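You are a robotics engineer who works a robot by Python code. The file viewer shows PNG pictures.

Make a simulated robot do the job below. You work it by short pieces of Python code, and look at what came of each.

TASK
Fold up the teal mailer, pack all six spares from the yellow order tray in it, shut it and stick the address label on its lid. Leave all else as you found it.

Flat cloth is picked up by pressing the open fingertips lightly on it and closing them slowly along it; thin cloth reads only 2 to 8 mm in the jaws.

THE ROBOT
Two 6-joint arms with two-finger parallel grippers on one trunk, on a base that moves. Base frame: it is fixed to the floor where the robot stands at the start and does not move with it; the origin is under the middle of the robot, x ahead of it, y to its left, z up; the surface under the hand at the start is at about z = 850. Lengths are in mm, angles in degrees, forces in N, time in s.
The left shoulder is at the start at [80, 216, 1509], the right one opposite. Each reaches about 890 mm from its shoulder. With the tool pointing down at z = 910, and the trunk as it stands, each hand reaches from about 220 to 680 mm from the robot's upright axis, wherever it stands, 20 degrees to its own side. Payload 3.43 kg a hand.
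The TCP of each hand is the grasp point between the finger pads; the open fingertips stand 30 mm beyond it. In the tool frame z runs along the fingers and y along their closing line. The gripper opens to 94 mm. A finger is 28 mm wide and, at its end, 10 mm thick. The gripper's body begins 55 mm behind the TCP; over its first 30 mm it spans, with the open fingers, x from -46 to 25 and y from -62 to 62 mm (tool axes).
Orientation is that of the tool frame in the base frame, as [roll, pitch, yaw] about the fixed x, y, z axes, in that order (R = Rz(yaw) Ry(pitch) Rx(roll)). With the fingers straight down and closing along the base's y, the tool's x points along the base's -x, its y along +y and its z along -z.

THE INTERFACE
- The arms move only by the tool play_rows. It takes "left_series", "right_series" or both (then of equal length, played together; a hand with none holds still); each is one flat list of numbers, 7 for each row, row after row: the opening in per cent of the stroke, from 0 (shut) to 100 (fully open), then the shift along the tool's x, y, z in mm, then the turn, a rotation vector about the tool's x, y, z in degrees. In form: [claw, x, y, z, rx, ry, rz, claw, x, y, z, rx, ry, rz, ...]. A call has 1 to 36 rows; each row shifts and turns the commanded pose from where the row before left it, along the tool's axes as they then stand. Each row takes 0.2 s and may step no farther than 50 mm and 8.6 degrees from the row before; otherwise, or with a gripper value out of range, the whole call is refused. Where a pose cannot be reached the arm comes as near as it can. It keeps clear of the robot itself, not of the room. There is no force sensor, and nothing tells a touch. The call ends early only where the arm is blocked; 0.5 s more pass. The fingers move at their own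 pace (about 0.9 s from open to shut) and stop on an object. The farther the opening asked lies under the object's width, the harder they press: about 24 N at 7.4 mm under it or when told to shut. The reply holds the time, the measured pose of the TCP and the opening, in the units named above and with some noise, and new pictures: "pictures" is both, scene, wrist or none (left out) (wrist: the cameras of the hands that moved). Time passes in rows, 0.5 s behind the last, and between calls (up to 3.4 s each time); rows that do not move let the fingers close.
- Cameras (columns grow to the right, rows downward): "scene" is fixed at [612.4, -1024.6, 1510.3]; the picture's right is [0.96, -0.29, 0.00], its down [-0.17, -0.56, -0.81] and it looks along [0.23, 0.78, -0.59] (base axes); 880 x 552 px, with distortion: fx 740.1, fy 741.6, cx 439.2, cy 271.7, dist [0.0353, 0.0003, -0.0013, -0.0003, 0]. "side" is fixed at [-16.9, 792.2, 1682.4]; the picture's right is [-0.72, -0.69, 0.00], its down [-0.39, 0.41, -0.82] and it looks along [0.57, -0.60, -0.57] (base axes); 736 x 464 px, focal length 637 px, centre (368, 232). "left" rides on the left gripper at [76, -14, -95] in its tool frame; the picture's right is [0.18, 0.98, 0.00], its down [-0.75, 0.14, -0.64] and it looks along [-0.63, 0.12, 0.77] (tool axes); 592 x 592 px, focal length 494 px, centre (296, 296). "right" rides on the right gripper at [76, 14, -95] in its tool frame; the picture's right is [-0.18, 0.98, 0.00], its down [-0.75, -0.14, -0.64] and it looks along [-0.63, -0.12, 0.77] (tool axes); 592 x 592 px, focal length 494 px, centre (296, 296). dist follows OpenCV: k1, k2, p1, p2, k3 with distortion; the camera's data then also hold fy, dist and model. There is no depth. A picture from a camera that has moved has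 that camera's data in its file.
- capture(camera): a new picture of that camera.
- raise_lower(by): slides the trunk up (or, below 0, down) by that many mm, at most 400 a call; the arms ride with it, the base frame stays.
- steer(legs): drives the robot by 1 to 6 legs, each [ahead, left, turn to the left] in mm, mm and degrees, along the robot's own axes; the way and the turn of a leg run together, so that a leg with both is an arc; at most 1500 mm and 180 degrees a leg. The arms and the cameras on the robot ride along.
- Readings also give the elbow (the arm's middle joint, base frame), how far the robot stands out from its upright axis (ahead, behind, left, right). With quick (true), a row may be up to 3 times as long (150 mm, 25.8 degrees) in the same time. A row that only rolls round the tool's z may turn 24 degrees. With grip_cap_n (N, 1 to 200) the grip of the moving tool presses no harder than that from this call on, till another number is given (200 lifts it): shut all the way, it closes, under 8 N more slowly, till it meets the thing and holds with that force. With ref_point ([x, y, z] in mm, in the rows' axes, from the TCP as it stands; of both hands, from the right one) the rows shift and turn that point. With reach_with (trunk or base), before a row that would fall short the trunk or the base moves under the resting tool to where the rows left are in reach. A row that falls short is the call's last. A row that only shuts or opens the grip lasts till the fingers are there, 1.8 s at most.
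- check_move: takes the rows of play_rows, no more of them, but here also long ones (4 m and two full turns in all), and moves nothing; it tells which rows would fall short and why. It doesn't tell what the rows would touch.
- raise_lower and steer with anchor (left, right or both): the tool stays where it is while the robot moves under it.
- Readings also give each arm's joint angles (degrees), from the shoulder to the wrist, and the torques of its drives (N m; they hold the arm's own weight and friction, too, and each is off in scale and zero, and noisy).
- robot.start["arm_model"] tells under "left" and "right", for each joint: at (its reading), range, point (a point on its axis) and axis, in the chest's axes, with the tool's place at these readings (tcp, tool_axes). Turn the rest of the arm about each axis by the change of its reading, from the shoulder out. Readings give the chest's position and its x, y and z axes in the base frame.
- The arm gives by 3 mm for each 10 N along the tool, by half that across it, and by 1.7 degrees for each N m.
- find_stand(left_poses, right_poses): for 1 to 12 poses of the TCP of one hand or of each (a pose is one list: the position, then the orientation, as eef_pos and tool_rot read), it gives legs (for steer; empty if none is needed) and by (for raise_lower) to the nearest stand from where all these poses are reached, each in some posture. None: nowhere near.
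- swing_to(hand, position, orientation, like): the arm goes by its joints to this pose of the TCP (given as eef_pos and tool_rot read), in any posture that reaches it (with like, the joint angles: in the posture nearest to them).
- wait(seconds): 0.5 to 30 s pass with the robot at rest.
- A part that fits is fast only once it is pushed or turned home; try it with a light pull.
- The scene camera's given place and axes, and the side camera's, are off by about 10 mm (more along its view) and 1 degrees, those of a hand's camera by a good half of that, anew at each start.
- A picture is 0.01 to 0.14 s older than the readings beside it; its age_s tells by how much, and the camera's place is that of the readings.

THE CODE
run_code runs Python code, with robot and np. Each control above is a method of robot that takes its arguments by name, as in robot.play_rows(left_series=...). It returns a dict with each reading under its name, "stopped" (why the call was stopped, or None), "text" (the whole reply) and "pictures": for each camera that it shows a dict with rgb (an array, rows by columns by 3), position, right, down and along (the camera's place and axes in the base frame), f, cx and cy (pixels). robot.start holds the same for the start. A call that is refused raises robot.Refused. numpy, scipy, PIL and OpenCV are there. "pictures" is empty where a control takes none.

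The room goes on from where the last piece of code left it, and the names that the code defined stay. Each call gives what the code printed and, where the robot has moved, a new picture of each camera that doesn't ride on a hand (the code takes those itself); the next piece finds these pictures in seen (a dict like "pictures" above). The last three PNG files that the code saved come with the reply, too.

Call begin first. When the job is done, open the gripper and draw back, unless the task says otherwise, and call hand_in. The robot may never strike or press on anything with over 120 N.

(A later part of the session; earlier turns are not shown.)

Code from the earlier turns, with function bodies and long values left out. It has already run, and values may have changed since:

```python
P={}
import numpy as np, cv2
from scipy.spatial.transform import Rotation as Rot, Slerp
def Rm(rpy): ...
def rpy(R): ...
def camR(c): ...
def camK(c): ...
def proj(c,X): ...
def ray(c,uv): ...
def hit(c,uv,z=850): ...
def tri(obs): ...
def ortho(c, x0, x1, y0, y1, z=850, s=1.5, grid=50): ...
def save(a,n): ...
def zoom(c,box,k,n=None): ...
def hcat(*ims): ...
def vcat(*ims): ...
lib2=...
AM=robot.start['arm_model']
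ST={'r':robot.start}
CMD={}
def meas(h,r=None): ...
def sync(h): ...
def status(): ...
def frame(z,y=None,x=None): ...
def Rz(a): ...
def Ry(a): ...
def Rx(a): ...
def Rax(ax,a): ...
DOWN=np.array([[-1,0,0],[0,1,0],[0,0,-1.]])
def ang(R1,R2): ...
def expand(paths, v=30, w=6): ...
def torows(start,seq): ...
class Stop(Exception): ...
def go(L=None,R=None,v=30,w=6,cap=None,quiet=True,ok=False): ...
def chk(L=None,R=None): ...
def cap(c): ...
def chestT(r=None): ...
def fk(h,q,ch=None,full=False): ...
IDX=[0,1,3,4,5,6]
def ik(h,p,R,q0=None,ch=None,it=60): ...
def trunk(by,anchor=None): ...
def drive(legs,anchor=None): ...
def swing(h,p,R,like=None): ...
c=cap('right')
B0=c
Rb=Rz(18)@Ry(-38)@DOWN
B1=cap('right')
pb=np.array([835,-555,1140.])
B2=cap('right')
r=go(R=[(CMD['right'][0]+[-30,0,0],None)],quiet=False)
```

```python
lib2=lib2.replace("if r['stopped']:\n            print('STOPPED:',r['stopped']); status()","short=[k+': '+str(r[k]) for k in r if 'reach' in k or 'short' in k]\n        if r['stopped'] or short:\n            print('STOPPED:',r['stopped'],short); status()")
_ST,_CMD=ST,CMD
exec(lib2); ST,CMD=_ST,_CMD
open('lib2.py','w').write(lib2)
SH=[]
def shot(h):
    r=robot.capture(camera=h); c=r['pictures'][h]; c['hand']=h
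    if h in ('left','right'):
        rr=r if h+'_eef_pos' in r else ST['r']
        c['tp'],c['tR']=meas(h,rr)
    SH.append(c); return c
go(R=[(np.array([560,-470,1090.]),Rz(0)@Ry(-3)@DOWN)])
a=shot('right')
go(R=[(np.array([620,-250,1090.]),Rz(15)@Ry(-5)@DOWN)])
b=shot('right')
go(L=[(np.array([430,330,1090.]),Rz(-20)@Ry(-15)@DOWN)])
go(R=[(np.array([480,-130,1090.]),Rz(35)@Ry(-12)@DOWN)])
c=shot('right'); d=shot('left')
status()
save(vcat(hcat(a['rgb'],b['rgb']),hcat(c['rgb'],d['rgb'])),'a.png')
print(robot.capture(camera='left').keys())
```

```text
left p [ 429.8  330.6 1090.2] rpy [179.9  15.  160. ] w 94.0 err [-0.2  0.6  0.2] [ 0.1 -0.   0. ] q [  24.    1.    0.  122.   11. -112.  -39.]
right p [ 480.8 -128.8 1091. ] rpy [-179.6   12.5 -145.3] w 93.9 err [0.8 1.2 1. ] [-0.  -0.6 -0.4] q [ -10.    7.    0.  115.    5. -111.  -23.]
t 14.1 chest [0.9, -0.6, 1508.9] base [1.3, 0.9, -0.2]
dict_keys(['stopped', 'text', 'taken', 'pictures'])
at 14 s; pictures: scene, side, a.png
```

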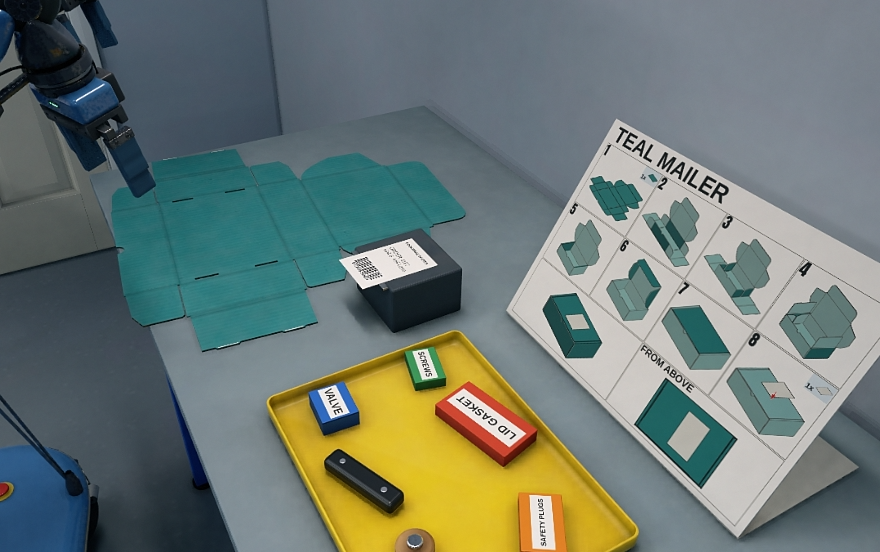

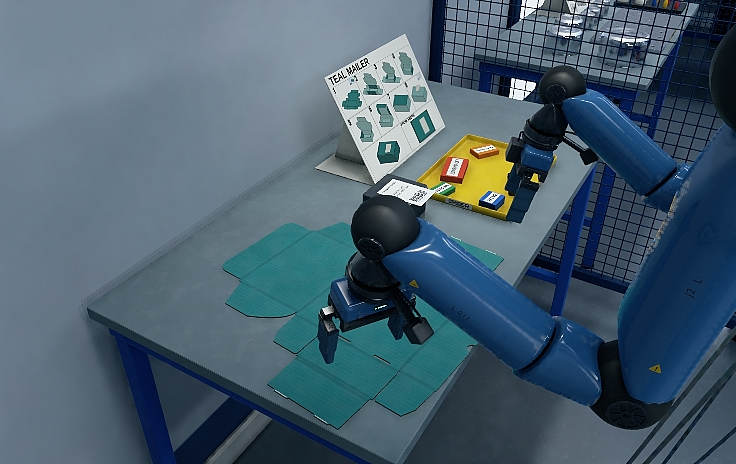

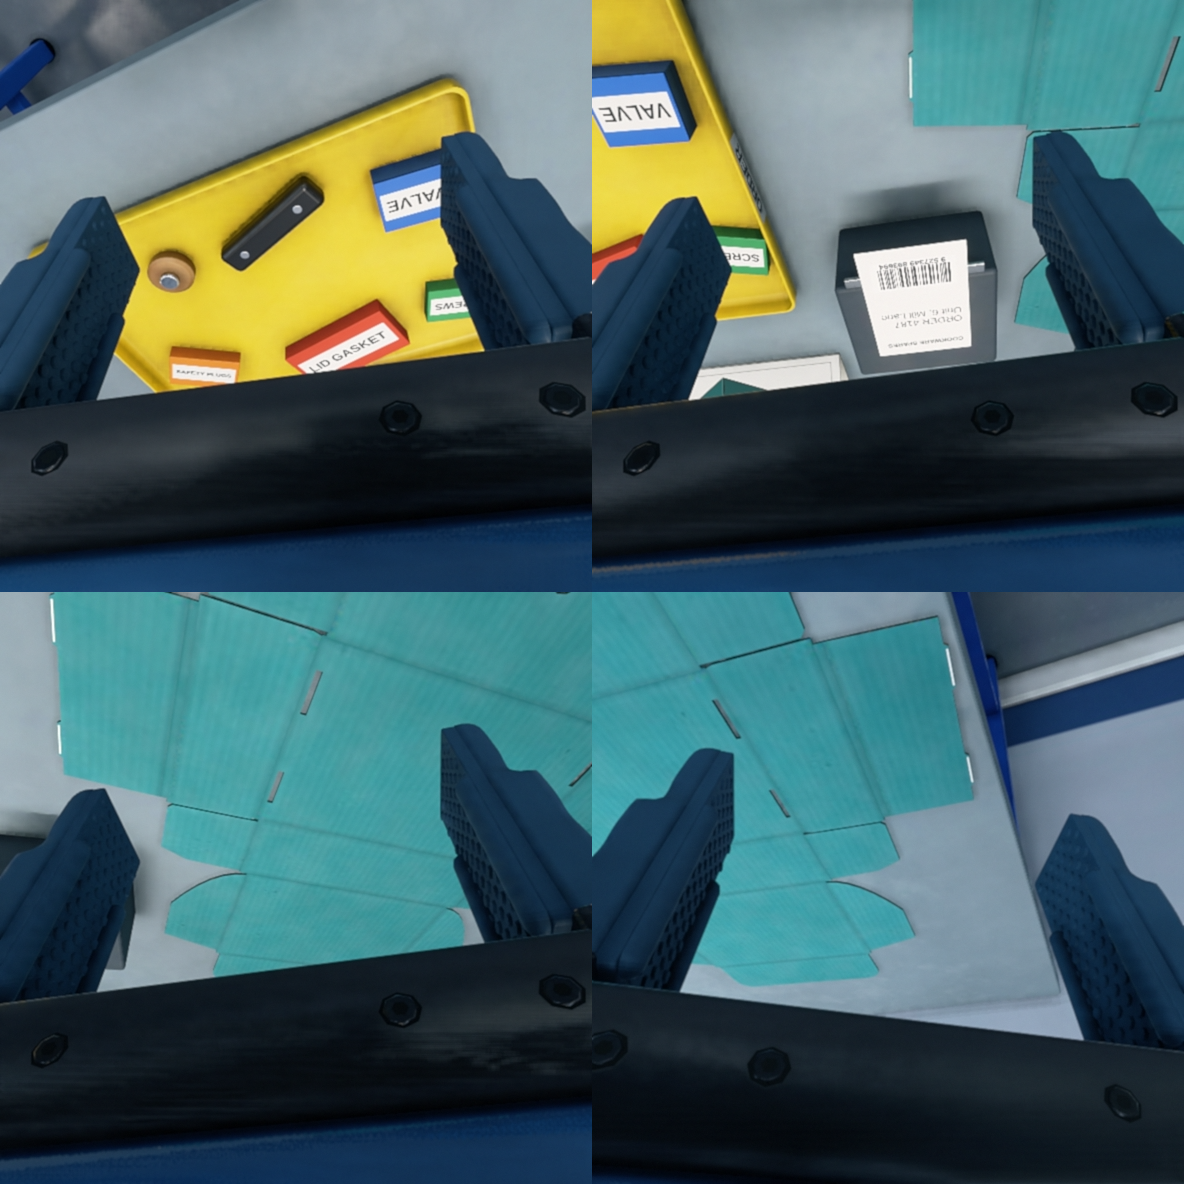

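```python
def feas(h,p,R,q0=None,ch=None):
    q,e,a=ik(h,np.array(p,float),R,q0,ch); lim=np.array(AM[h]['range'])
    m=min(min(q[i]-lim[i,0],lim[i,1]-q[i]) for i in IDX)
    return e<1 and a<0.5 and m>1 and q[3]>14,q
def aim(h,tgt,yaw,pitch,dist):
    R=Rz(yaw)@Ry(-pitch)@DOWN
    s=1 if h=='right' else -1
    cp=np.array([76,14*s,-95.]); d=np.array([-np.sin(np.radians(24)),-0.1*s,np.cos(np.radians(24))]); d/=np.linalg.norm(d)
    return np.array(tgt)-R@(cp+d*dist),R
go(R=[(np.array([480,-330,1090.]),Ry(-12)@DOWN)])
PL=[]
for tgt,yaw,pitch,dist in [((560,190,850),0,5,300),((560,190,850),-60,5,260),((560,130,850),-110,5,330),((560,0,850),-60,10,330),((570,-50,850),-10,5,250),((560,130,850),50,5,300),((560,190,850),80,0,240)]:
    p,R=aim('left',tgt,yaw,pitch,dist); f,q=feas('left',p,R); print(p,f,q)
    if f: PL.append((p,R))
n0=len(SH)
for p,R in PL:
    go(L=[(p,R)],w=8); go(L=[(p,R)]); shot('left')
ims=[cv2.resize(c['rgb'],(400,400)) for c in SH[n0:]]
save(vcat(hcat(*ims[:4]),hcat(*ims[4:])),'a.png')
```

```text
[ 499.3  174.1 1023.1] True [  -5.9    8.8    0.   100.9   -0.5 -104.7    5.8]
[529.  219.9 988.3] True [  2.5  13.7   0.   87.9   4.5 -99.4 -61.7]
[ 568.   207.1 1049.2] True [   0.9   23.9    0.    84.     5.  -109.6 -109.3]
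[ 497.5   70.5 1041.9] True [ -16.    11.3    0.   100.6    7.2 -104.6  -41.8]
[532.1 -54.4 979.6] True [-31.6  25.7   0.   68.5  -1.8 -89.6  21.5]
[ 533.1   73.3 1023.1] True [ -19.5   19.     0.    86.8   -4.8 -103.9   68.3]
[566.1 167.5 973.2] True [ -5.7  21.8   0.   73.7   0.  -95.5  85.7]
at 31 s; pictures: scene, side, a.png
```

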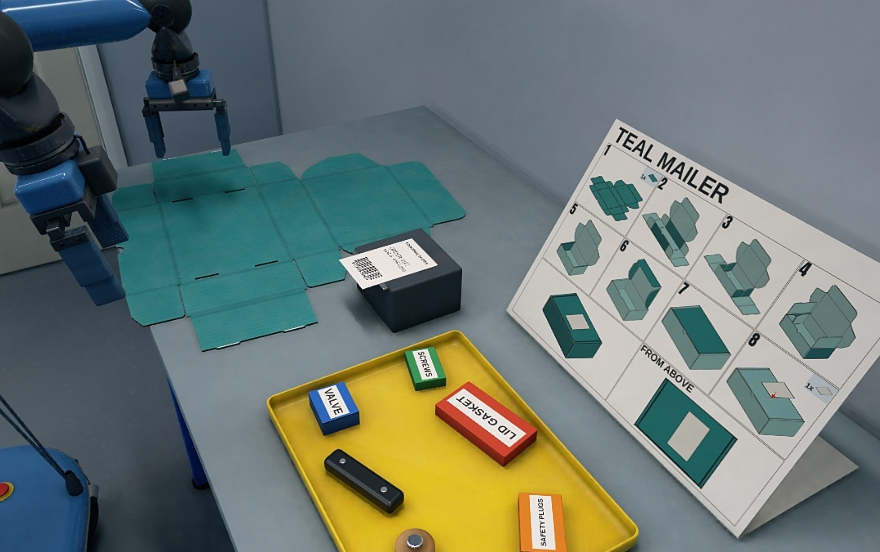

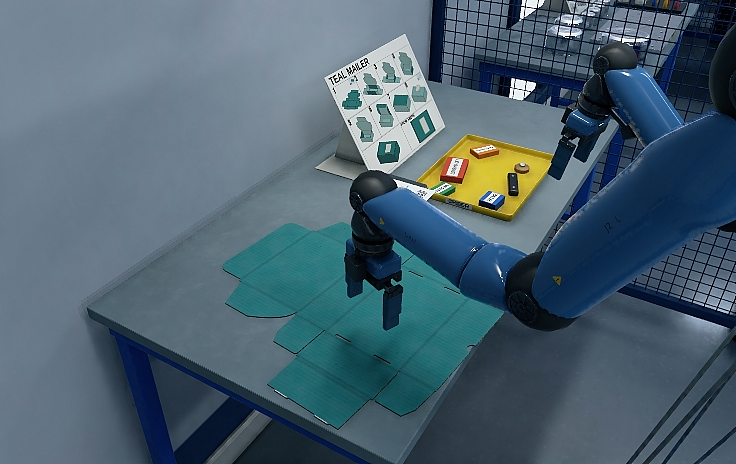

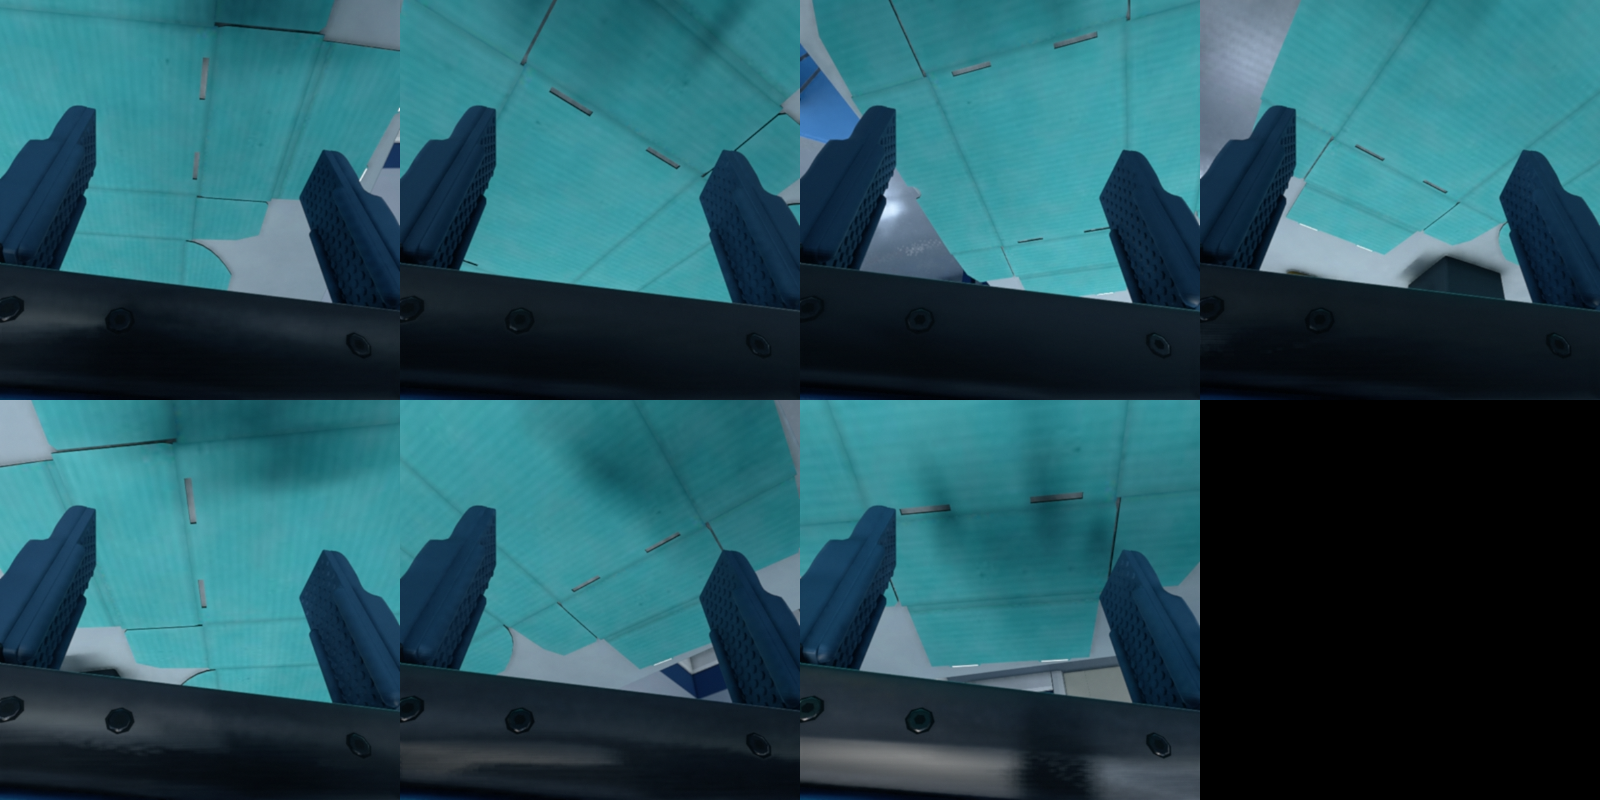

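```python
p,R=aim('left',(800,130,850),-10,22,330); print(feas('left',p,R))
go(L=[(p,R)],w=8); go(L=[(p,R)]); lidshot=shot('left')
go(L=[(np.array([430,380,1090.]),Rz(0)@Ry(-15)@DOWN)])
PR=[]
for tgt,yaw,pitch,dist in [((580,-55,850),0,5,300),((580,-55,850),60,5,260),((570,0,850),110,5,330),((560,130,850),60,10,330),((560,185,850),30,8,250),((580,0,850),-50,5,300),((580,-55,850),-80,0,240),((800,20,850),25,22,330)]:
    p,R=aim('right',tgt,yaw,pitch,dist); f,q=feas('right',p,R); print(p,f,q)
    if f: PR.append((p,R))
n1=len(SH)
for p,R in PR:
    go(R=[(p,R)],w=8); go(R=[(p,R)]); shot('right')
go(R=[(np.array([430,-380,1090.]),Ry(-15)@DOWN)])
ims=[cv2.resize(c['rgb'],(400,400)) for c in SH[n1:]]
save(vcat(hcat(*ims[:4]),hcat(*ims[4:])),'a.png')
S0=shot('scene');D0=shot('side')
```

```text
(np.True_, array([ -7.6,  27.1,   0. ,  70.8,   0.9, -75.9,  -2.5]))
[ 519.3  -39.1 1023.1] True [ -22.7   17.1    0.    89.5   -2.  -102.    22.2]
[549.  -84.9 988.3] True [-14.   19.3   0.   80.    3.6 -95.8 -45.5]
[ 578.   -77.1 1049.2] True [ -13.5   27.9    0.    77.5    5.2 -105.9  -95.1]
[ 497.5   59.5 1041.9] True [-31.4  19.4   0.   89.1   4.8 -99.7 -27.4]
[517.  172.7 977.5] True [-42.2  35.7   0.   51.2  -1.7 -79.1  12.4]
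[ 553.1   56.7 1023.1] True [-31.8  31.9   0.   66.1  -5.  -97.3  81.1]
[586.1 -32.5 973.2] True [-19.9  31.5   0.   58.1  -0.  -89.5  99.9]
[ 674.1  -17.9 1018.5] True [-17.5  33.4   0.   60.3   3.  -71.8  -7.9]
at 60 s; pictures: scene, side, a.png
```

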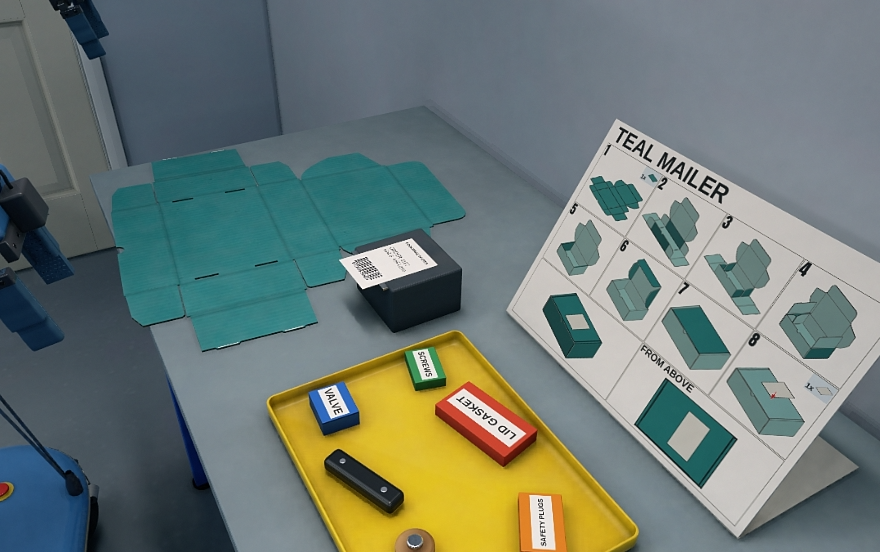

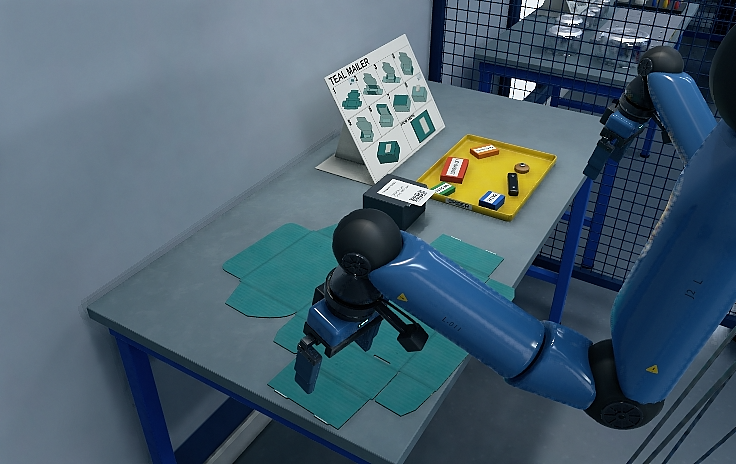

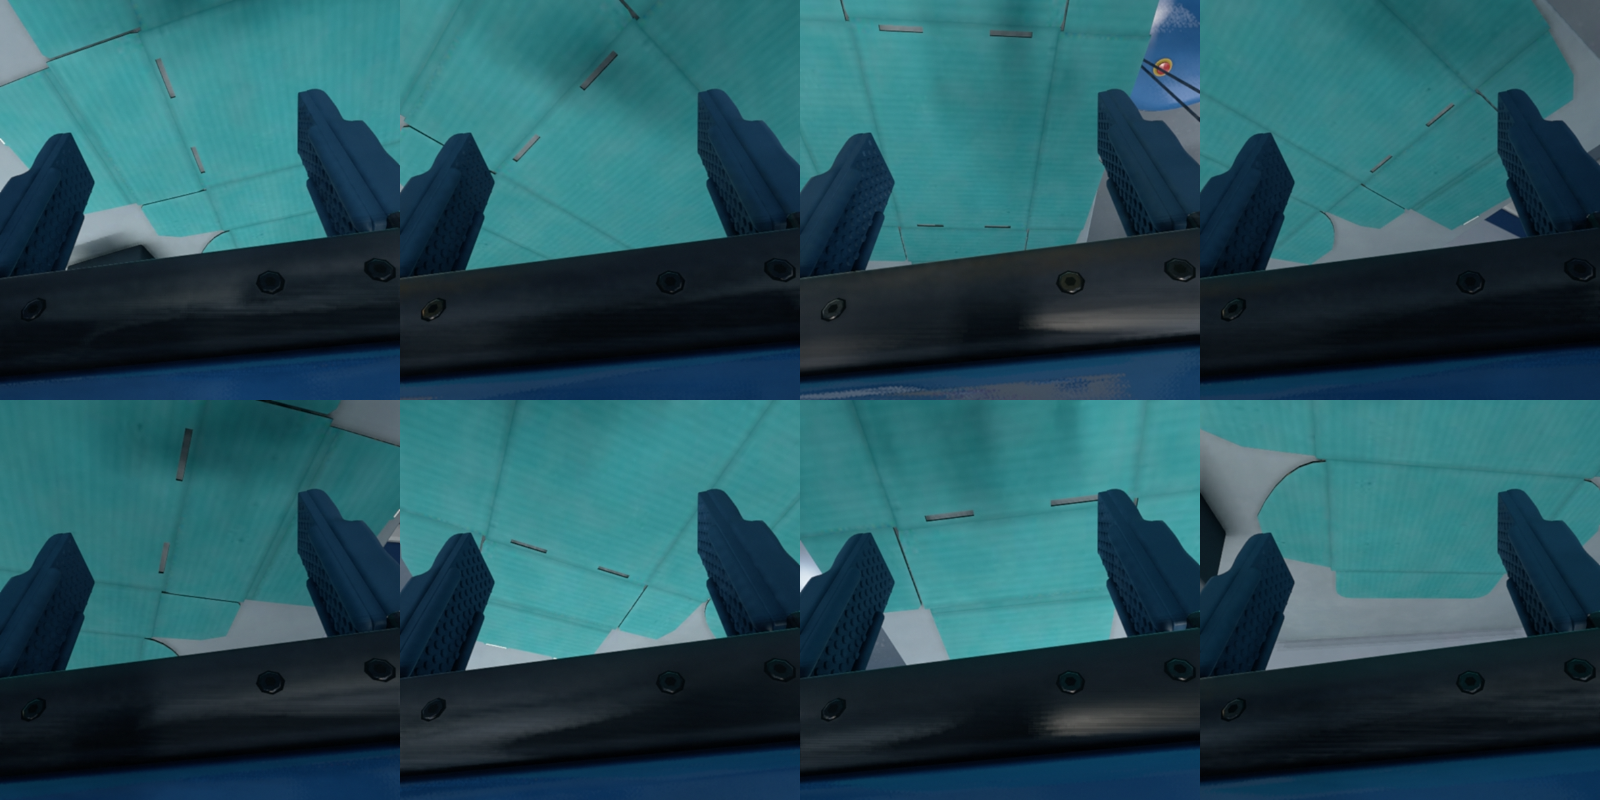

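```python
from scipy import ndimage as ndi
from scipy.optimize import least_squares
def slots(c):
    a=c['rgb'].astype(float); s=(a[...,1]-a[...,0])
    bg=ndi.median_filter(s,31)
    m=(s<0.5*bg)&(bg>35)
    lab,n=ndi.label(m); out=[]
    for i in range(1,n+1):
        yy,xx=np.nonzero(lab==i)
        if not 40<len(xx)<1200: continue
        X=hit(c,np.c_[xx,yy],852)
        ext=X[:,:2].max(0)-X[:,:2].min(0)
        if 28<ext[0]<42 and ext[1]<14:
            cen=X.mean(0)
            # centre of extents along principal axis
            u,sv,vt=np.linalg.svd(X[:,:2]-cen[:2],full_matrices=False); t=(X[:,:2]-cen[:2])@vt.T
            mid=(np.percentile(t,1,axis=0)+np.percentile(t,99,axis=0))/2; mid[1]=0
            cen[:2]+=mid@vt
            out.append((cen,proj(c,cen)))
    return out
NOM=np.array([[522,183],[607,193],[548,-55],[635,-47]])
OBS=[]
for i,c in enumerate(SH):
    if c['hand'] in('left','right'):
        for cen,uv in slots(c):
            k=np.argmin(np.linalg.norm(NOM-cen[:2],axis=1))
            if np.linalg.norm(NOM[k]-cen[:2])<25: OBS.append((i,k,uv)); print(i,c['hand'],k,cen)
def corr(c,x):
    d=dict(c); R=camR(c); p=np.array(c['position'])+R.T@x[:3]
    R2=Rot.from_rotvec(np.radians(x[3:6])).as_matrix()@R
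    d.update(position=p,right=R2[0],down=R2[1],along=R2[2]); return d
def res(x):
    r=[]
    for i,k,uv in OBS:
        c=SH[i]; xx=x[:6] if c['hand']=='left' else x[6:12]
        r+=list(proj(corr(c,xx),np.r_[x[12+2*k:14+2*k],x[20]])-uv)
    r+=list(x[:12]/np.array([5,5,5,.6,.6,.6]*2))
    return np.array(r)
x0=np.r_[np.zeros(12),NOM.ravel(),852.]
s=least_squares(res,x0,loss='soft_l1')
print(np.round(s.x,2).tolist()); print(res(s.x)[:-12].reshape(-1,2).T)
print(np.sqrt(np.diag(np.linalg.inv(s.jac.T@s.jac))))
```

```text
1 right 3 [643.6 -65.2 852. ]
2 right 2 [557.  -73.5 852. ]
2 right 3 [644.  -64.2 852. ]
3 left 0 [534.6 179.4 852. ]
3 left 1 [624.  188.7 852. ]
4 left 0 [534.2 180.8 852. ]
4 left 1 [623.5 190.3 852. ]
5 left 0 [535.7 177.7 852. ]
5 left 1 [624.7 186.9 852. ]
6 left 1 [623.2 184.2 852. ]
6 left 0 [534.5 174.8 852. ]
7 left 2 [562.7 -65.2 852. ]
7 left 3 [651.9 -55.8 852. ]
8 left 2 [561.5 -61.4 852. ]
8 left 3 [650. -52. 852.]
9 left 0 [531.3 183.2 852. ]
9 left 1 [620.2 192.6 852. ]
10 left 0 [527.9 180.1 852. ]
10 left 1 [616.7 189.3 852. ]
12 right 2 [552.  -68.8 852. ]
12 right 3 [638.8 -59.2 852. ]
13 right 2 [562.5 -70.4 852. ]
13 right 3 [650.  -60.8 852. ]
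14 right 3 [655.1 -57.8 852. ]
14 right 2 [567.6 -67.6 852. ]
14 right 0 [542.1 170.1 852. ]
15 right 0 [533.2 167.1 852. ]
15 right 1 [620.  176.5 852. ]
16 right 0 [529.8 170.1 852. ]
16 right 1 [616.5 179.4 852. ]
17 right 2 [549.7 -60.1 852. ]
17 right 3 [636.6 -49.9 852. ]
18 right 3 [639.7 -48.2 852. ]
18 right 2 [553.8 -58.  852. ]
[-3.68, 1.16, -1.89, -0.33, -0.34, 0.6, 4.09, 4.46, -3.32, 0.58, -0.63, -0.11, 531.81, 177.65, 619.98, 188.0, 559.34, -63.51, 647.73, -53.43, 854.83]
[[ 0.7 -0.2 -0.1 -0.1 -0.2  0.8  0.7 -0.3 -0.1 -0.1 -0.1  0.5  0.2  1.9  1.  -0.4 -0.6 -1.3 -1.1 -0.4 -0.6  0.2  0.2  0.3  0.1  0.1 -1.1 -0.5  0.1  0.7  0.5
  -0.2  0.7 -1.4]
 [-0.3 -0.  -0.5 -0.  -0.1 -0.4 -0.5 -0.5 -0.1  0.2  0.1  0.1  0.8  0.4  1.5 -0.9 -0.7  0.2  0.3  1.4  0.4 -3.5 -3.4  0.7  0.7 -1.4  0.5  0.3 -0.4 -1.   1.
   0.7  0.2  0.2]]
[1.1 1.7 2.4 0.2 0.2 0.2 1.  1.8 2.3 0.2 0.2 0.2 0.3 0.3 0.4 0.4 0.3 0.3 0.3 0.4 2.8]
at 60 s; pictures: none, as the robot has not moved
```

```python
CAL={'left':s.x[:6].copy(),'right':s.x[6:12].copy()}
def probe(h,xy,R,z0,z1,step=1.0,lim=2.5):
    kw=lambda p:{('L' if h=='left' else 'R'):[(np.array(p,float),R,0)]}
    go(**kw([xy[0],xy[1],z0+40]),w=8); go(**kw([xy[0],xy[1],z0]),v=15);go(**kw([xy[0],xy[1],z0]),v=15)
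    for z in np.arange(z0,z1,-step):
        go(**kw([xy[0],xy[1],z])); p,_=meas(h)
        print(round(z,1),p,round(p[2]-z,1),ST['r'][h+'_joint torques'])
        if p[2]-z>lim: break
    go(**kw([xy[0],xy[1],z0+60]))
probe('left',(585,110),Rz(6.6)@DOWN,890,876)
status()
cl=shot('left'); zoom(cl,(0,0,592,592),1.5,'l.png')
```

```text
890.0 [584.1 109.6 890.8] 0.8 [-0.41, 18.06, -0.7, 6.75, -0.12, 0.0, 0.02]
889.0 [584.4 110.3 889.1] 0.1 [-0.41, 19.05, -0.65, 6.41, -0.12, 0.11, 0.02]
888.0 [585.4 110.6 887.4] -0.6 [-0.45, 18.77, -0.7, 6.89, -0.11, 0.01, 0.03]
887.0 [585.7 110.5 887.2] 0.2 [-0.52, 18.95, -0.66, 6.39, -0.12, 0.1, 0.03]
886.0 [585.  110.9 886.7] 0.7 [-0.37, 18.72, -0.62, 6.62, -0.11, 0.0, 0.02]
885.0 [585.  110.9 886.8] 1.8 [-0.43, 18.02, -0.67, 6.7, -0.11, -0.03, 0.03]
884.0 [584.4 111.6 884.3] 0.3 [-0.5, 18.76, -0.74, 6.42, -0.12, 0.08, 0.04]
883.0 [584.7 109.8 882.6] -0.4 [-0.46, 18.94, -0.7, 6.35, -0.11, 0.08, 0.03]
882.0 [585.1 109.7 882.3] 0.3 [-0.4, 18.36, -0.65, 6.2, -0.09, 0.44, 0.01]
881.0 [585.1 109.7 882.3] 1.3 [-0.39, 16.6, -0.66, 5.52, -0.09, -0.24, 0.01]
880.0 [585.  109.7 882.3] 2.3 [-0.5, 16.52, -0.64, 4.92, -0.05, -0.01, 0.02]
879.0 [585.1 109.7 882.3] 3.3 [-0.61, 15.58, -0.67, 4.64, -0.09, 0.53, 0.03]
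left p [583.1 111.1 949.6] rpy [-179.8    0.1 -173.6] w 0.0 err [-1.9  1.1 -0.4] [-0.2 -0.1 -0.2] q [-12.  27.   0.  61.   0. -88.  18.]
right p [ 431.  -378.8 1089.5] rpy [180.   15.4 179.9] w 93.9 err [ 1.   1.2 -0.5] [-0.  -0.4 -0.1] q [  29.    2.    0.  120.    8. -109.  -25.]
t 71.0 chest [0.7, -0.9, 1508.5] base [1.3, 0.9, -0.2]
at 71 s; pictures: scene, side, l.png
```

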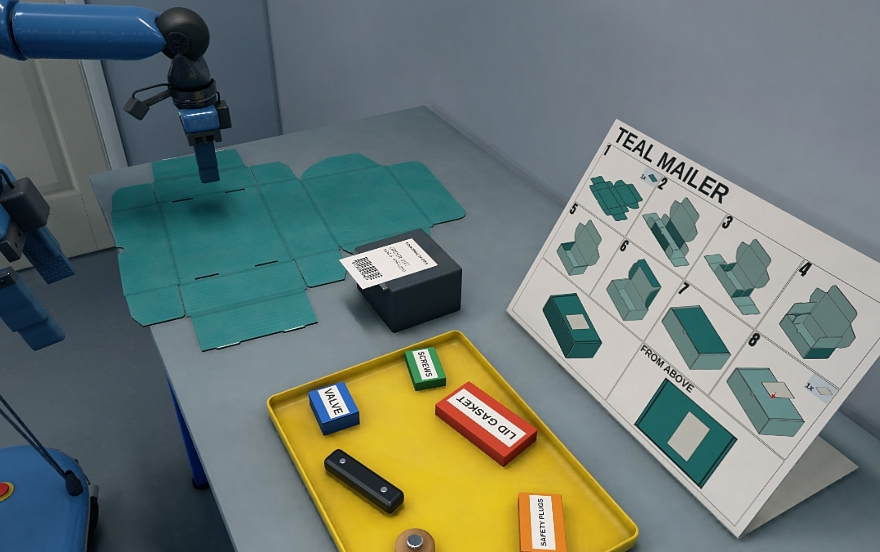

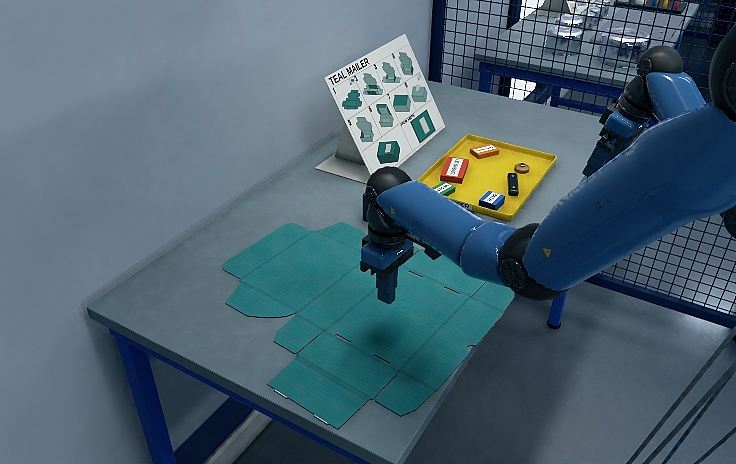

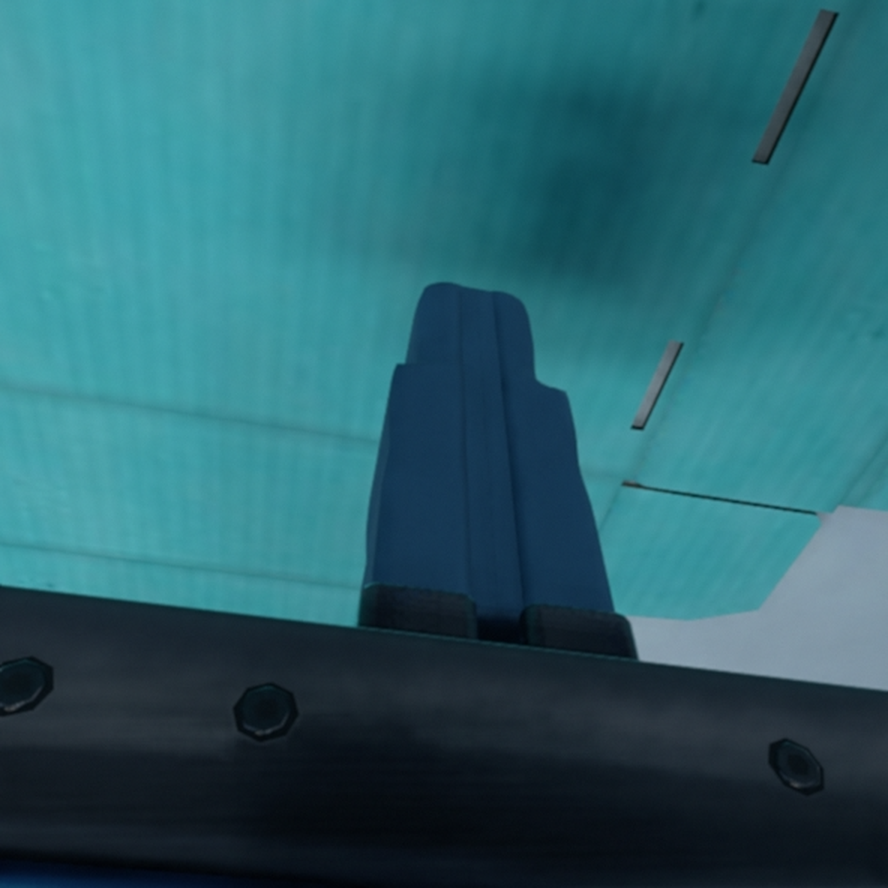

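```python
for cen,uv in slots(cl):
    k=np.argmin(np.linalg.norm(s.x[12:20].reshape(4,2)-cen[:2],axis=1)); OBS.append((len(SH)-1,k,uv))
def res2(x): return np.r_[res(x),(x[20]-851.5)/0.3]
s2=least_squares(res2,s.x,loss='soft_l1'); print(np.round(s2.x,2).tolist())
CAL={'left':s2.x[:6].copy(),'right':s2.x[6:12].copy()}
SL=s2.x[12:20].reshape(4,2); O=SL.mean(0)
d=(SL[1]-SL[0]+SL[3]-SL[2]); e=(SL[0]+SL[1]-SL[2]-SL[3])
print(O,np.degrees(np.arctan2(d[1],d[0])),np.degrees(np.arctan2(-e[0],e[1])),np.linalg.norm(d)/2,np.linalg.norm(e)/2)
TH=np.degrees(np.arctan2(-e[0],e[1]))
def C(c): return corr(c,CAL[c['hand']]) if c['hand'] in CAL else c
def orthoF(c,O,th,u0,u1,v0,v1,z=852,s=2,mask=False):
    W=int((v1-v0)*s);H=int((u1-u0)*s)
    V,U=np.meshgrid(v1-np.arange(W)/s,u1-np.arange(H)/s)
    X=np.stack([U,V,np.zeros_like(U)],-1)@Rz(th).T+np.r_[O[:2],z]
    uv=proj(c,X).astype(np.float32)
    im=cv2.remap(np.ascontiguousarray(c['rgb']),uv[...,0],uv[...,1],cv2.INTER_CUBIC)
    if mask: return im,uv,X
    return im
def gridF(im,u0,u1,v0,v1,s,g=20,al=0.2):
    ov=im.copy();H,W=im.shape[:2]
    us=range(int(np.ceil(u0/g))*g,int(u1)+1,g);vs=range(int(np.ceil(v0/g))*g,int(v1)+1,g)
    for u in us: r=int(round((u1-u)*s));cv2.line(ov,(0,r),(W,r),(255,255,0),1)
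    for v in vs: q=int(round((v1-v)*s));cv2.line(ov,(q,0),(q,H),(255,255,0),1)
    im=cv2.addWeighted(im,1-al,ov,al,0)
    for u in us: cv2.putText(im,str(u),(2,int(round((u1-u)*s))-2),0,0.4,(255,255,0),1)
    for v in vs: cv2.putText(im,str(v),(int(round((v1-v)*s))+2,12),0,0.35,(255,255,0),1)
    return im
# finger masks
def fmask(h):
    m=np.ones((592,592),np.uint8)
    poly=[(0,255),(40,200),(70,198),(100,150),(148,150),(150,280),(100,390),(490,440),(435,300),(470,215),(510,215),(592,295),(592,592),(0,592)] if h=='left' else [(0,250),(75,190),(112,190),(146,270),(105,392),(475,342),(434,230),(434,128),(480,125),(515,170),(550,172),(592,220),(592,592),(0,592)]
    cv2.fillPoly(m,[np.array(poly)],0); return cv2.erode(m,np.ones((9,9)))
u0,u1,v0,v1=-200,420,-320,320; sc=2.2
best=None
for c in SH[:20]:
    if c['hand'] not in CAL: continue
    cc=C(c); im,uv,X=orthoF(cc,O,TH,u0,u1,v0,v1,s=sc,mask=True)
    m=cv2.remap(fmask(c['hand']),uv[...,0],uv[...,1],cv2.INTER_NEAREST)>0
    D=X-cc['position']; m&=(D@camR(cc)[2]>50); dist=np.linalg.norm(D,axis=-1); w=m*(abs(D[...,2])/dist**3)
    if best is None: best=w;mos=im*m[...,None]
    else: k=w>best; mos[k]=im[k]; best=np.maximum(best,w)
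mos=mos.astype(np.uint8)
save(gridF(mos,u0,u1,v0,v1,sc,al=0.12),'a.png')
```

```text
[-3.89, -0.75, 0.96, -0.44, -0.38, 0.59, 4.08, 2.81, -0.85, 0.45, -0.62, -0.13, 531.94, 177.71, 619.92, 187.95, 559.38, -63.45, 647.71, -53.4, 851.55]
[589.7  62.2] 6.564022354918605 6.528985618545155 88.73745216017693 242.8295958256107
at 71 s; pictures: a.png
```

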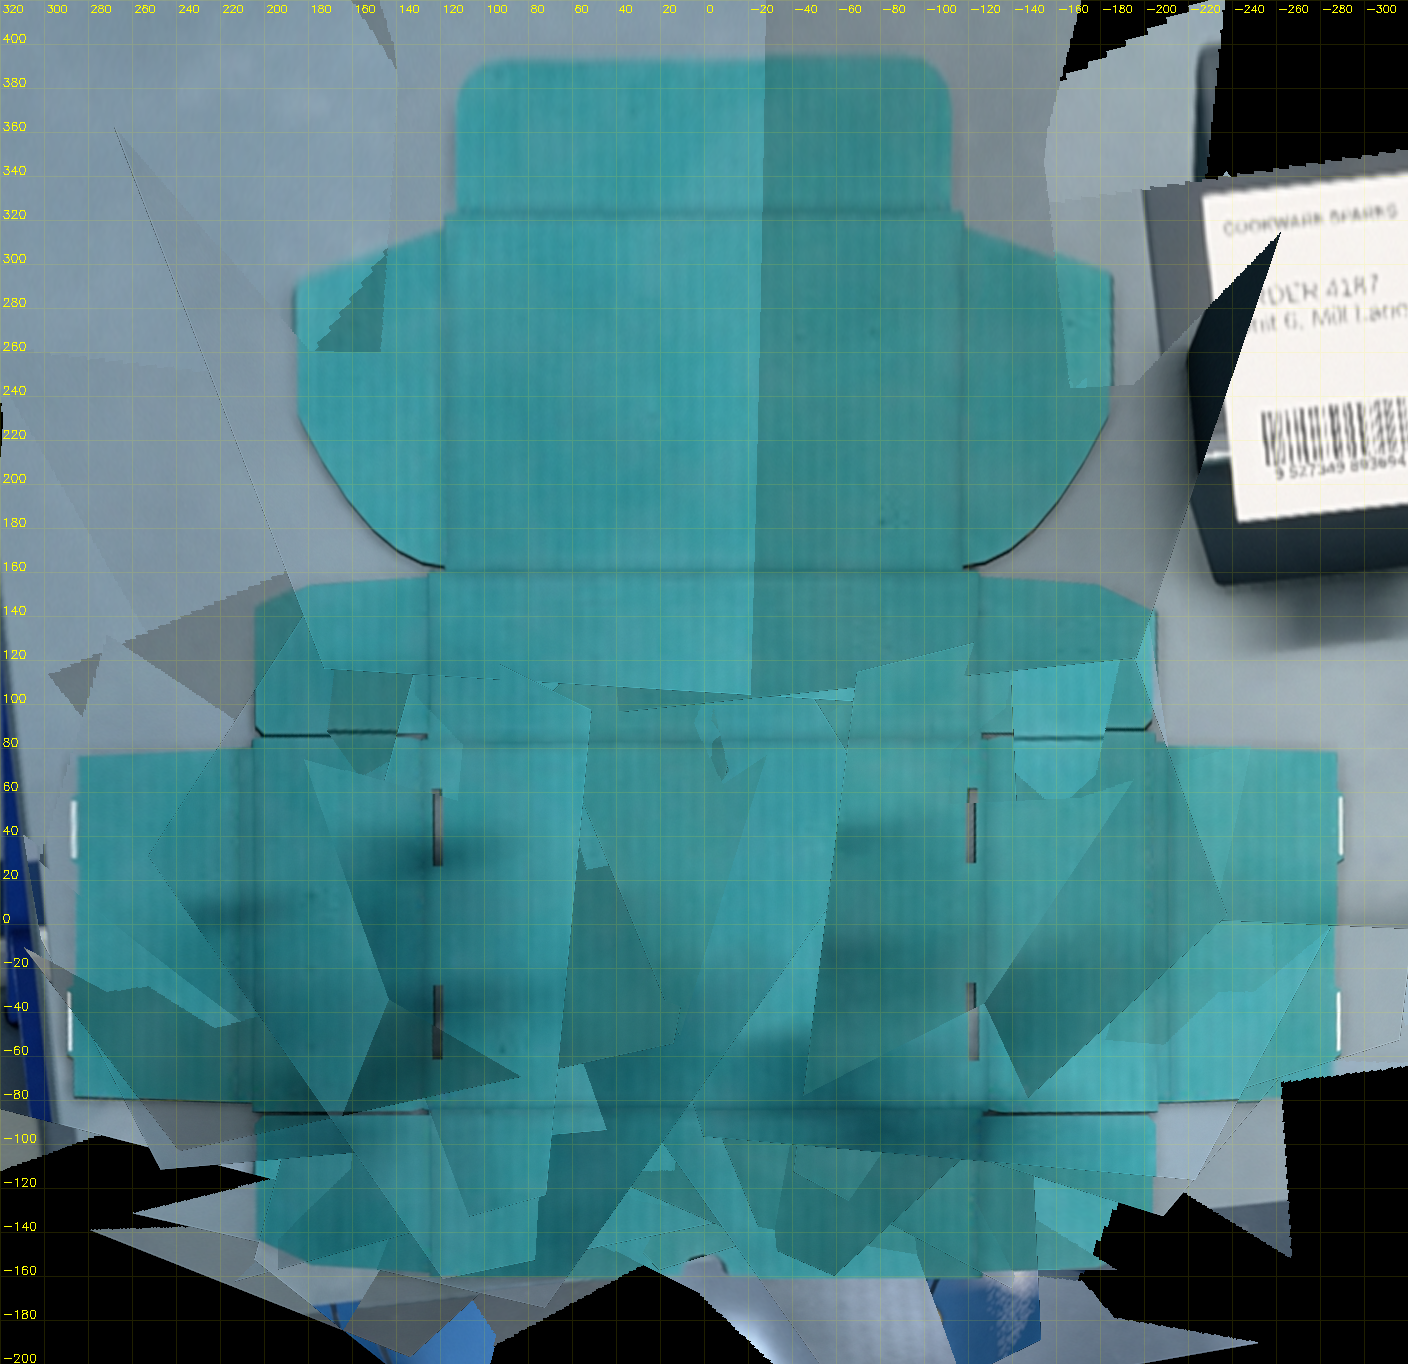

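```python
lib3=r'''
def mir(P,su=1,sv=1): return [(su*a,sv*b) for a,b in P]
PAN={}
PAN['base']=(None,None,None,[(-83,-127.5),(83,-127.5),(83,127.5),(-83,127.5)])
# name: parent, hinge point, outward direction, polygon
PAN['F']=('base',(-83,0),(-1,0),[(-83,-125),(-83,125),(-160.5,125),(-160.5,11),(-153,7),(-151,0),(-153,-7),(-160.5,-11),(-160.5,-125)])
PAN['B']=('base',(83,0),(1,0),[(83,-125),(83,125),(161,125),(161,-125)])
EAR=[(86.5,125),(86.5,201),(90,205),(144,205),(154.5,181),(158.5,125)]
for nm,sv in (('L',1),('R',-1)):
    PAN['eF'+nm]=('F',(0,125*sv),(0,sv),mir(EAR,-1,sv))
    PAN['eB'+nm]=('B',(0,125*sv),(0,sv),mir(EAR,1,sv))
    PAN['o'+nm]=('base',(0,127.5*sv),(0,sv),mir([(-85,127.5),(85,127.5),(85,205),(-85,205)],1,sv))
    PAN['s'+nm]=('o'+nm,(0,205*sv),(0,sv),mir([(-81,205),(81,205),(81,211),(-81,211)],1,sv))
    PAN['i'+nm]=('s'+nm,(0,211*sv),(0,sv),mir([(-81,211),(81,211),(78,285.5),(59,285.5),(57,288.5),(31,288.5),(29,285.5),(-29,285.5),(-31,288.5),(-57,288.5),(-59,285.5),(-78,285.5)],1,sv))
PAN['lid']=('B',(161,0),(1,0),[(161,-118),(161,118),(324,118),(324,-118)])
PAN['T']=('lid',(324,0),(1,0),[(324,-112),(324,112),(376,112),(388,107),(394,95),(394,-95),(388,-107),(376,-112)])
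for nm,sv in (('L',1),('R',-1)):
    PAN['w'+nm]=('lid',(0,118*sv),(0,sv),mir([(162,118),(164,128),(170,140),(180,151),(204,169),(232,185),(296,185),(317,118)],1,sv))
BOX={'O':np.array([589.7,62.2,851.0]),'th':6.54}
ANG={k:0. for k in PAN}
def pT(n,A=None,B=None):
    A=ANG if A is None else A; B=B or BOX
    par,hp,od,_=PAN[n]
    if par is None: return B.get('R',Rz(B['th'])),np.array(B['O'],float)
    R,t=pT(par,A,B); hp=np.r_[hp,0.]; ax=np.cross(np.r_[od,0.],[0,0,1.])
    Rh=Rax(ax,A.get(n,0)); return R@Rh,t+R@(hp-Rh@hp)
def pP(n,uv,A=None,B=None):
    R,t=pT(n,A,B); uv=np.array(uv,float)
    if uv.shape[-1]==2: uv=np.concatenate([uv,np.zeros(uv.shape[:-1]+(1,))],-1)
    return uv@R.T+t
def W(u,v,w=0): return Rz(BOX['th'])@np.array([u,v,w],float)+np.r_[BOX['O'][:2],850.]
def Wi(X): return (np.asarray(X)-np.r_[BOX['O'][:2],850.])@Rz(BOX['th'])
def WR(R): return Rz(BOX['th'])@R
def C(c):
    h=c.get('hand')
    return corr(c,CAL[h]) if h in CAL else c
def draw(c,A=None,B=None,k=1,box=None,names=None,col=(255,60,60)):
    cc=C(c); H,Wd=c['rgb'].shape[:2]; box=box or (0,0,Wd,H)
    im=zoom(c,box,k).copy()
    for n in (names or PAN):
        P=pP(n,PAN[n][3],A,B)
        P=np.concatenate([np.linspace(P[i],P[(i+1)%len(P)],6) for i in range(len(P))])
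        if ((P-cc['position'])@camR(cc)[2]<20).any(): continue
        uv=(proj(cc,P)+0.5-box[:2])*k-0.5
        cv2.polylines(im,[np.round(uv*16).astype(np.int32)],True,col,1,cv2.LINE_AA,4)
    return im
'''
open('lib3.py','w').write(lib3); exec(lib3)
S0['hand']='scene'; D1=P['side']; D1['hand']='side'
Dall=[c for c in SH if c['hand']=='side']
save(vcat(draw(S0,k=3,box=(80,120,520,370)),draw(D1,k=3.5,box=(200,200,560,440))),'a.png')
```

```text
at 71 s; pictures: a.png
```

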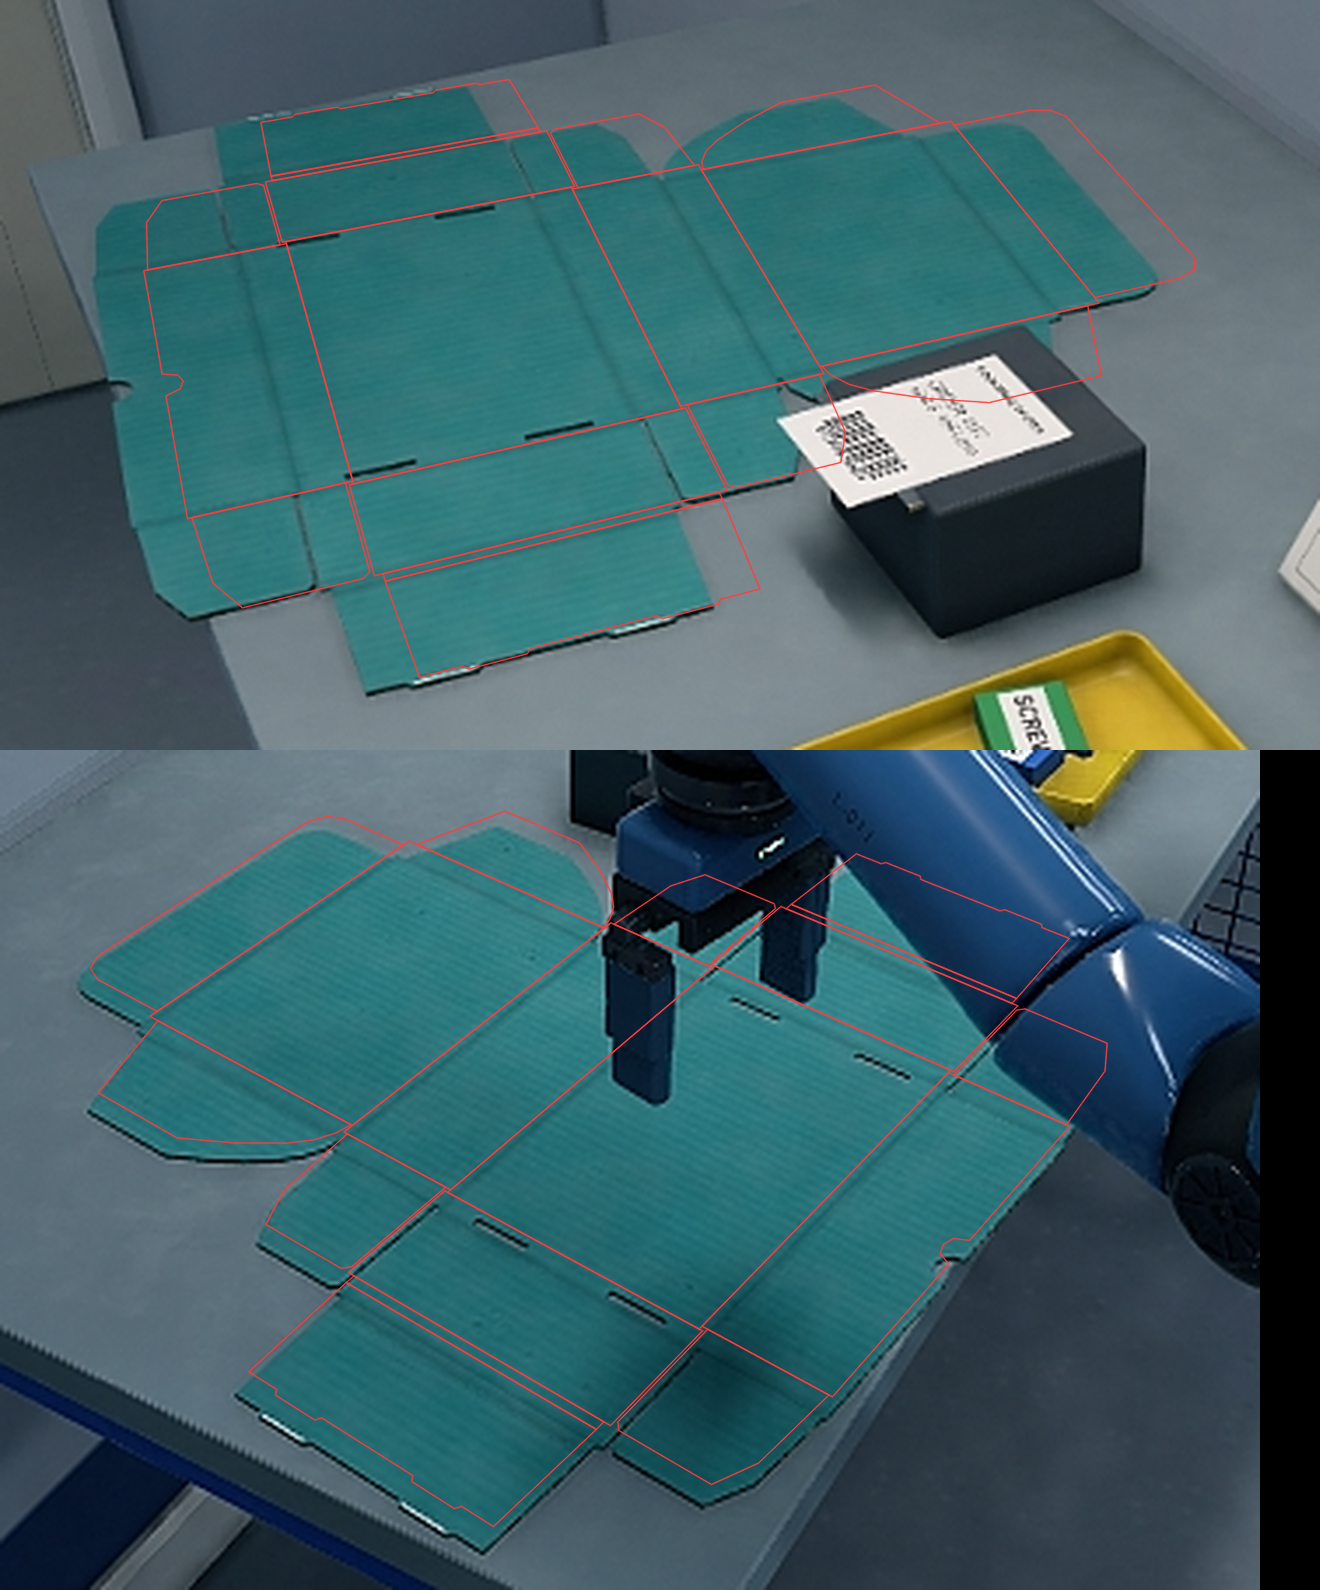

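```python
def unz(p,k,o): return (np.array(p,float)+0.5)/k-0.5+o
sc_pts=[((-44.4,121.4),(308,241)),((44.4,121.4),(465,212)),((-44.4,-121.4),(381,469)),((44.4,-121.4),(559,431)),((-78,-285.5),(367,692)),((78,-285.5),(713,605)),((-78,285.5),(215,127)),((78,285.5),(469,87)),((-144,-205),(190,616)),((296,185),(836,97)),((324,-118),(1060,317)),((161,-118),(780,380)),((-151,0),(131,387))]
sd_pts=[((44.4,121.4),(501,1233)),((-44.4,121.4),(637,1307)),((44.4,-121.4),(755,1008)),((-44.4,-121.4),(882,1066)),((78,285.5),(236,1394)),((-78,285.5),(484,1550)),((296,185),(89,1110)),((296,-185),(497,827)),((-144,205),(704,1503)),((144,205),(258,1243))]
B0['hand']='right'
free=[[(SH[1],(375,239)),('scene',unz((778,418),3,(80,120)))],[(SH[1],(261,251)),('scene',unz((846,506),3,(80,120)))],[(SH[1],(287,356)),('scene',unz((1074,434),3,(80,120)))],[(SH[1],(379,346)),('scene',unz((996,354),3,(80,120)))],
 [(B0,(431,90)),('scene',(506,312)),('side',(375,184))],[(B0,(55,135)),('scene',(739,537)),('side',(445,126))],[('scene',(616,120)),('side',(323,77))]]
def res3(x):
    cs={'scene':corr(S0,x[:6]),'side':corr(D1,x[6:12])}; r=[]
    for uv,p in sc_pts: r+=list(proj(cs['scene'],W(*uv,1.7))-unz(p,3,(80,120)))
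    for uv,p in sd_pts: r+=list(proj(cs['side'],W(*uv,1.7))-unz((p[0],p[1]-750),3.5,(200,200)))
    for i,f in enumerate(free):
        for c,uv in f: r+=list(0.7*(proj(cs[c] if isinstance(c,str) else C(c),x[12+3*i:15+3*i])-uv))
    return np.r_[r,0.5*x[:12]/np.array([10,10,15,1,1,1]*2)]
X0=[tri([((S0 if c=='scene' else D1) if isinstance(c,str) else C(c),np.array(uv)) for c,uv in f])[0] for f in free]
s3=least_squares(res3,np.r_[np.zeros(12),np.ravel(X0)],loss='soft_l1')
print(s3.x[:12]); print(s3.x[12:].reshape(-1,3)); print(res3(s3.x)[:-12].reshape(-1,2).T)
CAL['scene']=s3.x[:6];CAL['side']=s3.x[6:12]; LAB=s3.x[12:24].reshape(4,3)
save(vcat(draw(S0,k=3,box=(80,120,520,370)),draw(D1,k=3.5,box=(200,200,560,440))),'a.png')
save(gridF(orthoF(C(D0),BOX['O'],BOX['th'],-260,600,-400,460,850,1.4),-260,600,-400,460,1.4,40),'b.png')
save(gridF(orthoF(C(S0),BOX['O'],BOX['th'],-260,600,-800,460,850,1.2),-260,600,-800,460,1.2,40),'c.png')
```

```text
[ 0.6 -2.8  3.3 -0.3 -1.   0.6  4.5 -3.1  6.9 -0.3 -0.  -0.2]
[[ 740.6 -178.4  925.7]
 [ 755.5 -253.5  925.5]
 [ 867.8 -229.1  927.3]
 [ 851.6 -154.   926.8]
 [ 960.6 -265.4  855.5]
 [1053.1 -674.5  854.9]
 [1105.8 -231.9 1113.4]]
[[ 0.6  0.2  0.4  0.4  0.1  0.3 -0.1 -0.6 -0.6  0.  -0.4 -0.9  0.1  0.2 -0.1 -0.1 -0.   0.6  0.1 -0.5 -0.   0.1 -0.6  0.  -0.1  0.1 -0.4  0.  -0.  -0.   0.
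  -0.2  0.5  0.4  0.2 -0.1 -0.1  0.2  0.3]
 [-0.3  0.1  0.1 -0.  -0.6 -0.4 -0.1 -0.1  0.7  0.2  0.8  0.1  0.1  0.3 -0.   0.2 -0.3 -0.5 -0.4  0.2 -0.5  0.6  0.1  0.   0.1  0.3  0.5  0.   0.  -0.1 -0.1
  -0.5 -1.5  0.3  0.1  0.3 -0.4 -0.3  0.7]]
at 71 s; pictures: a.png, b.png, c.png
```

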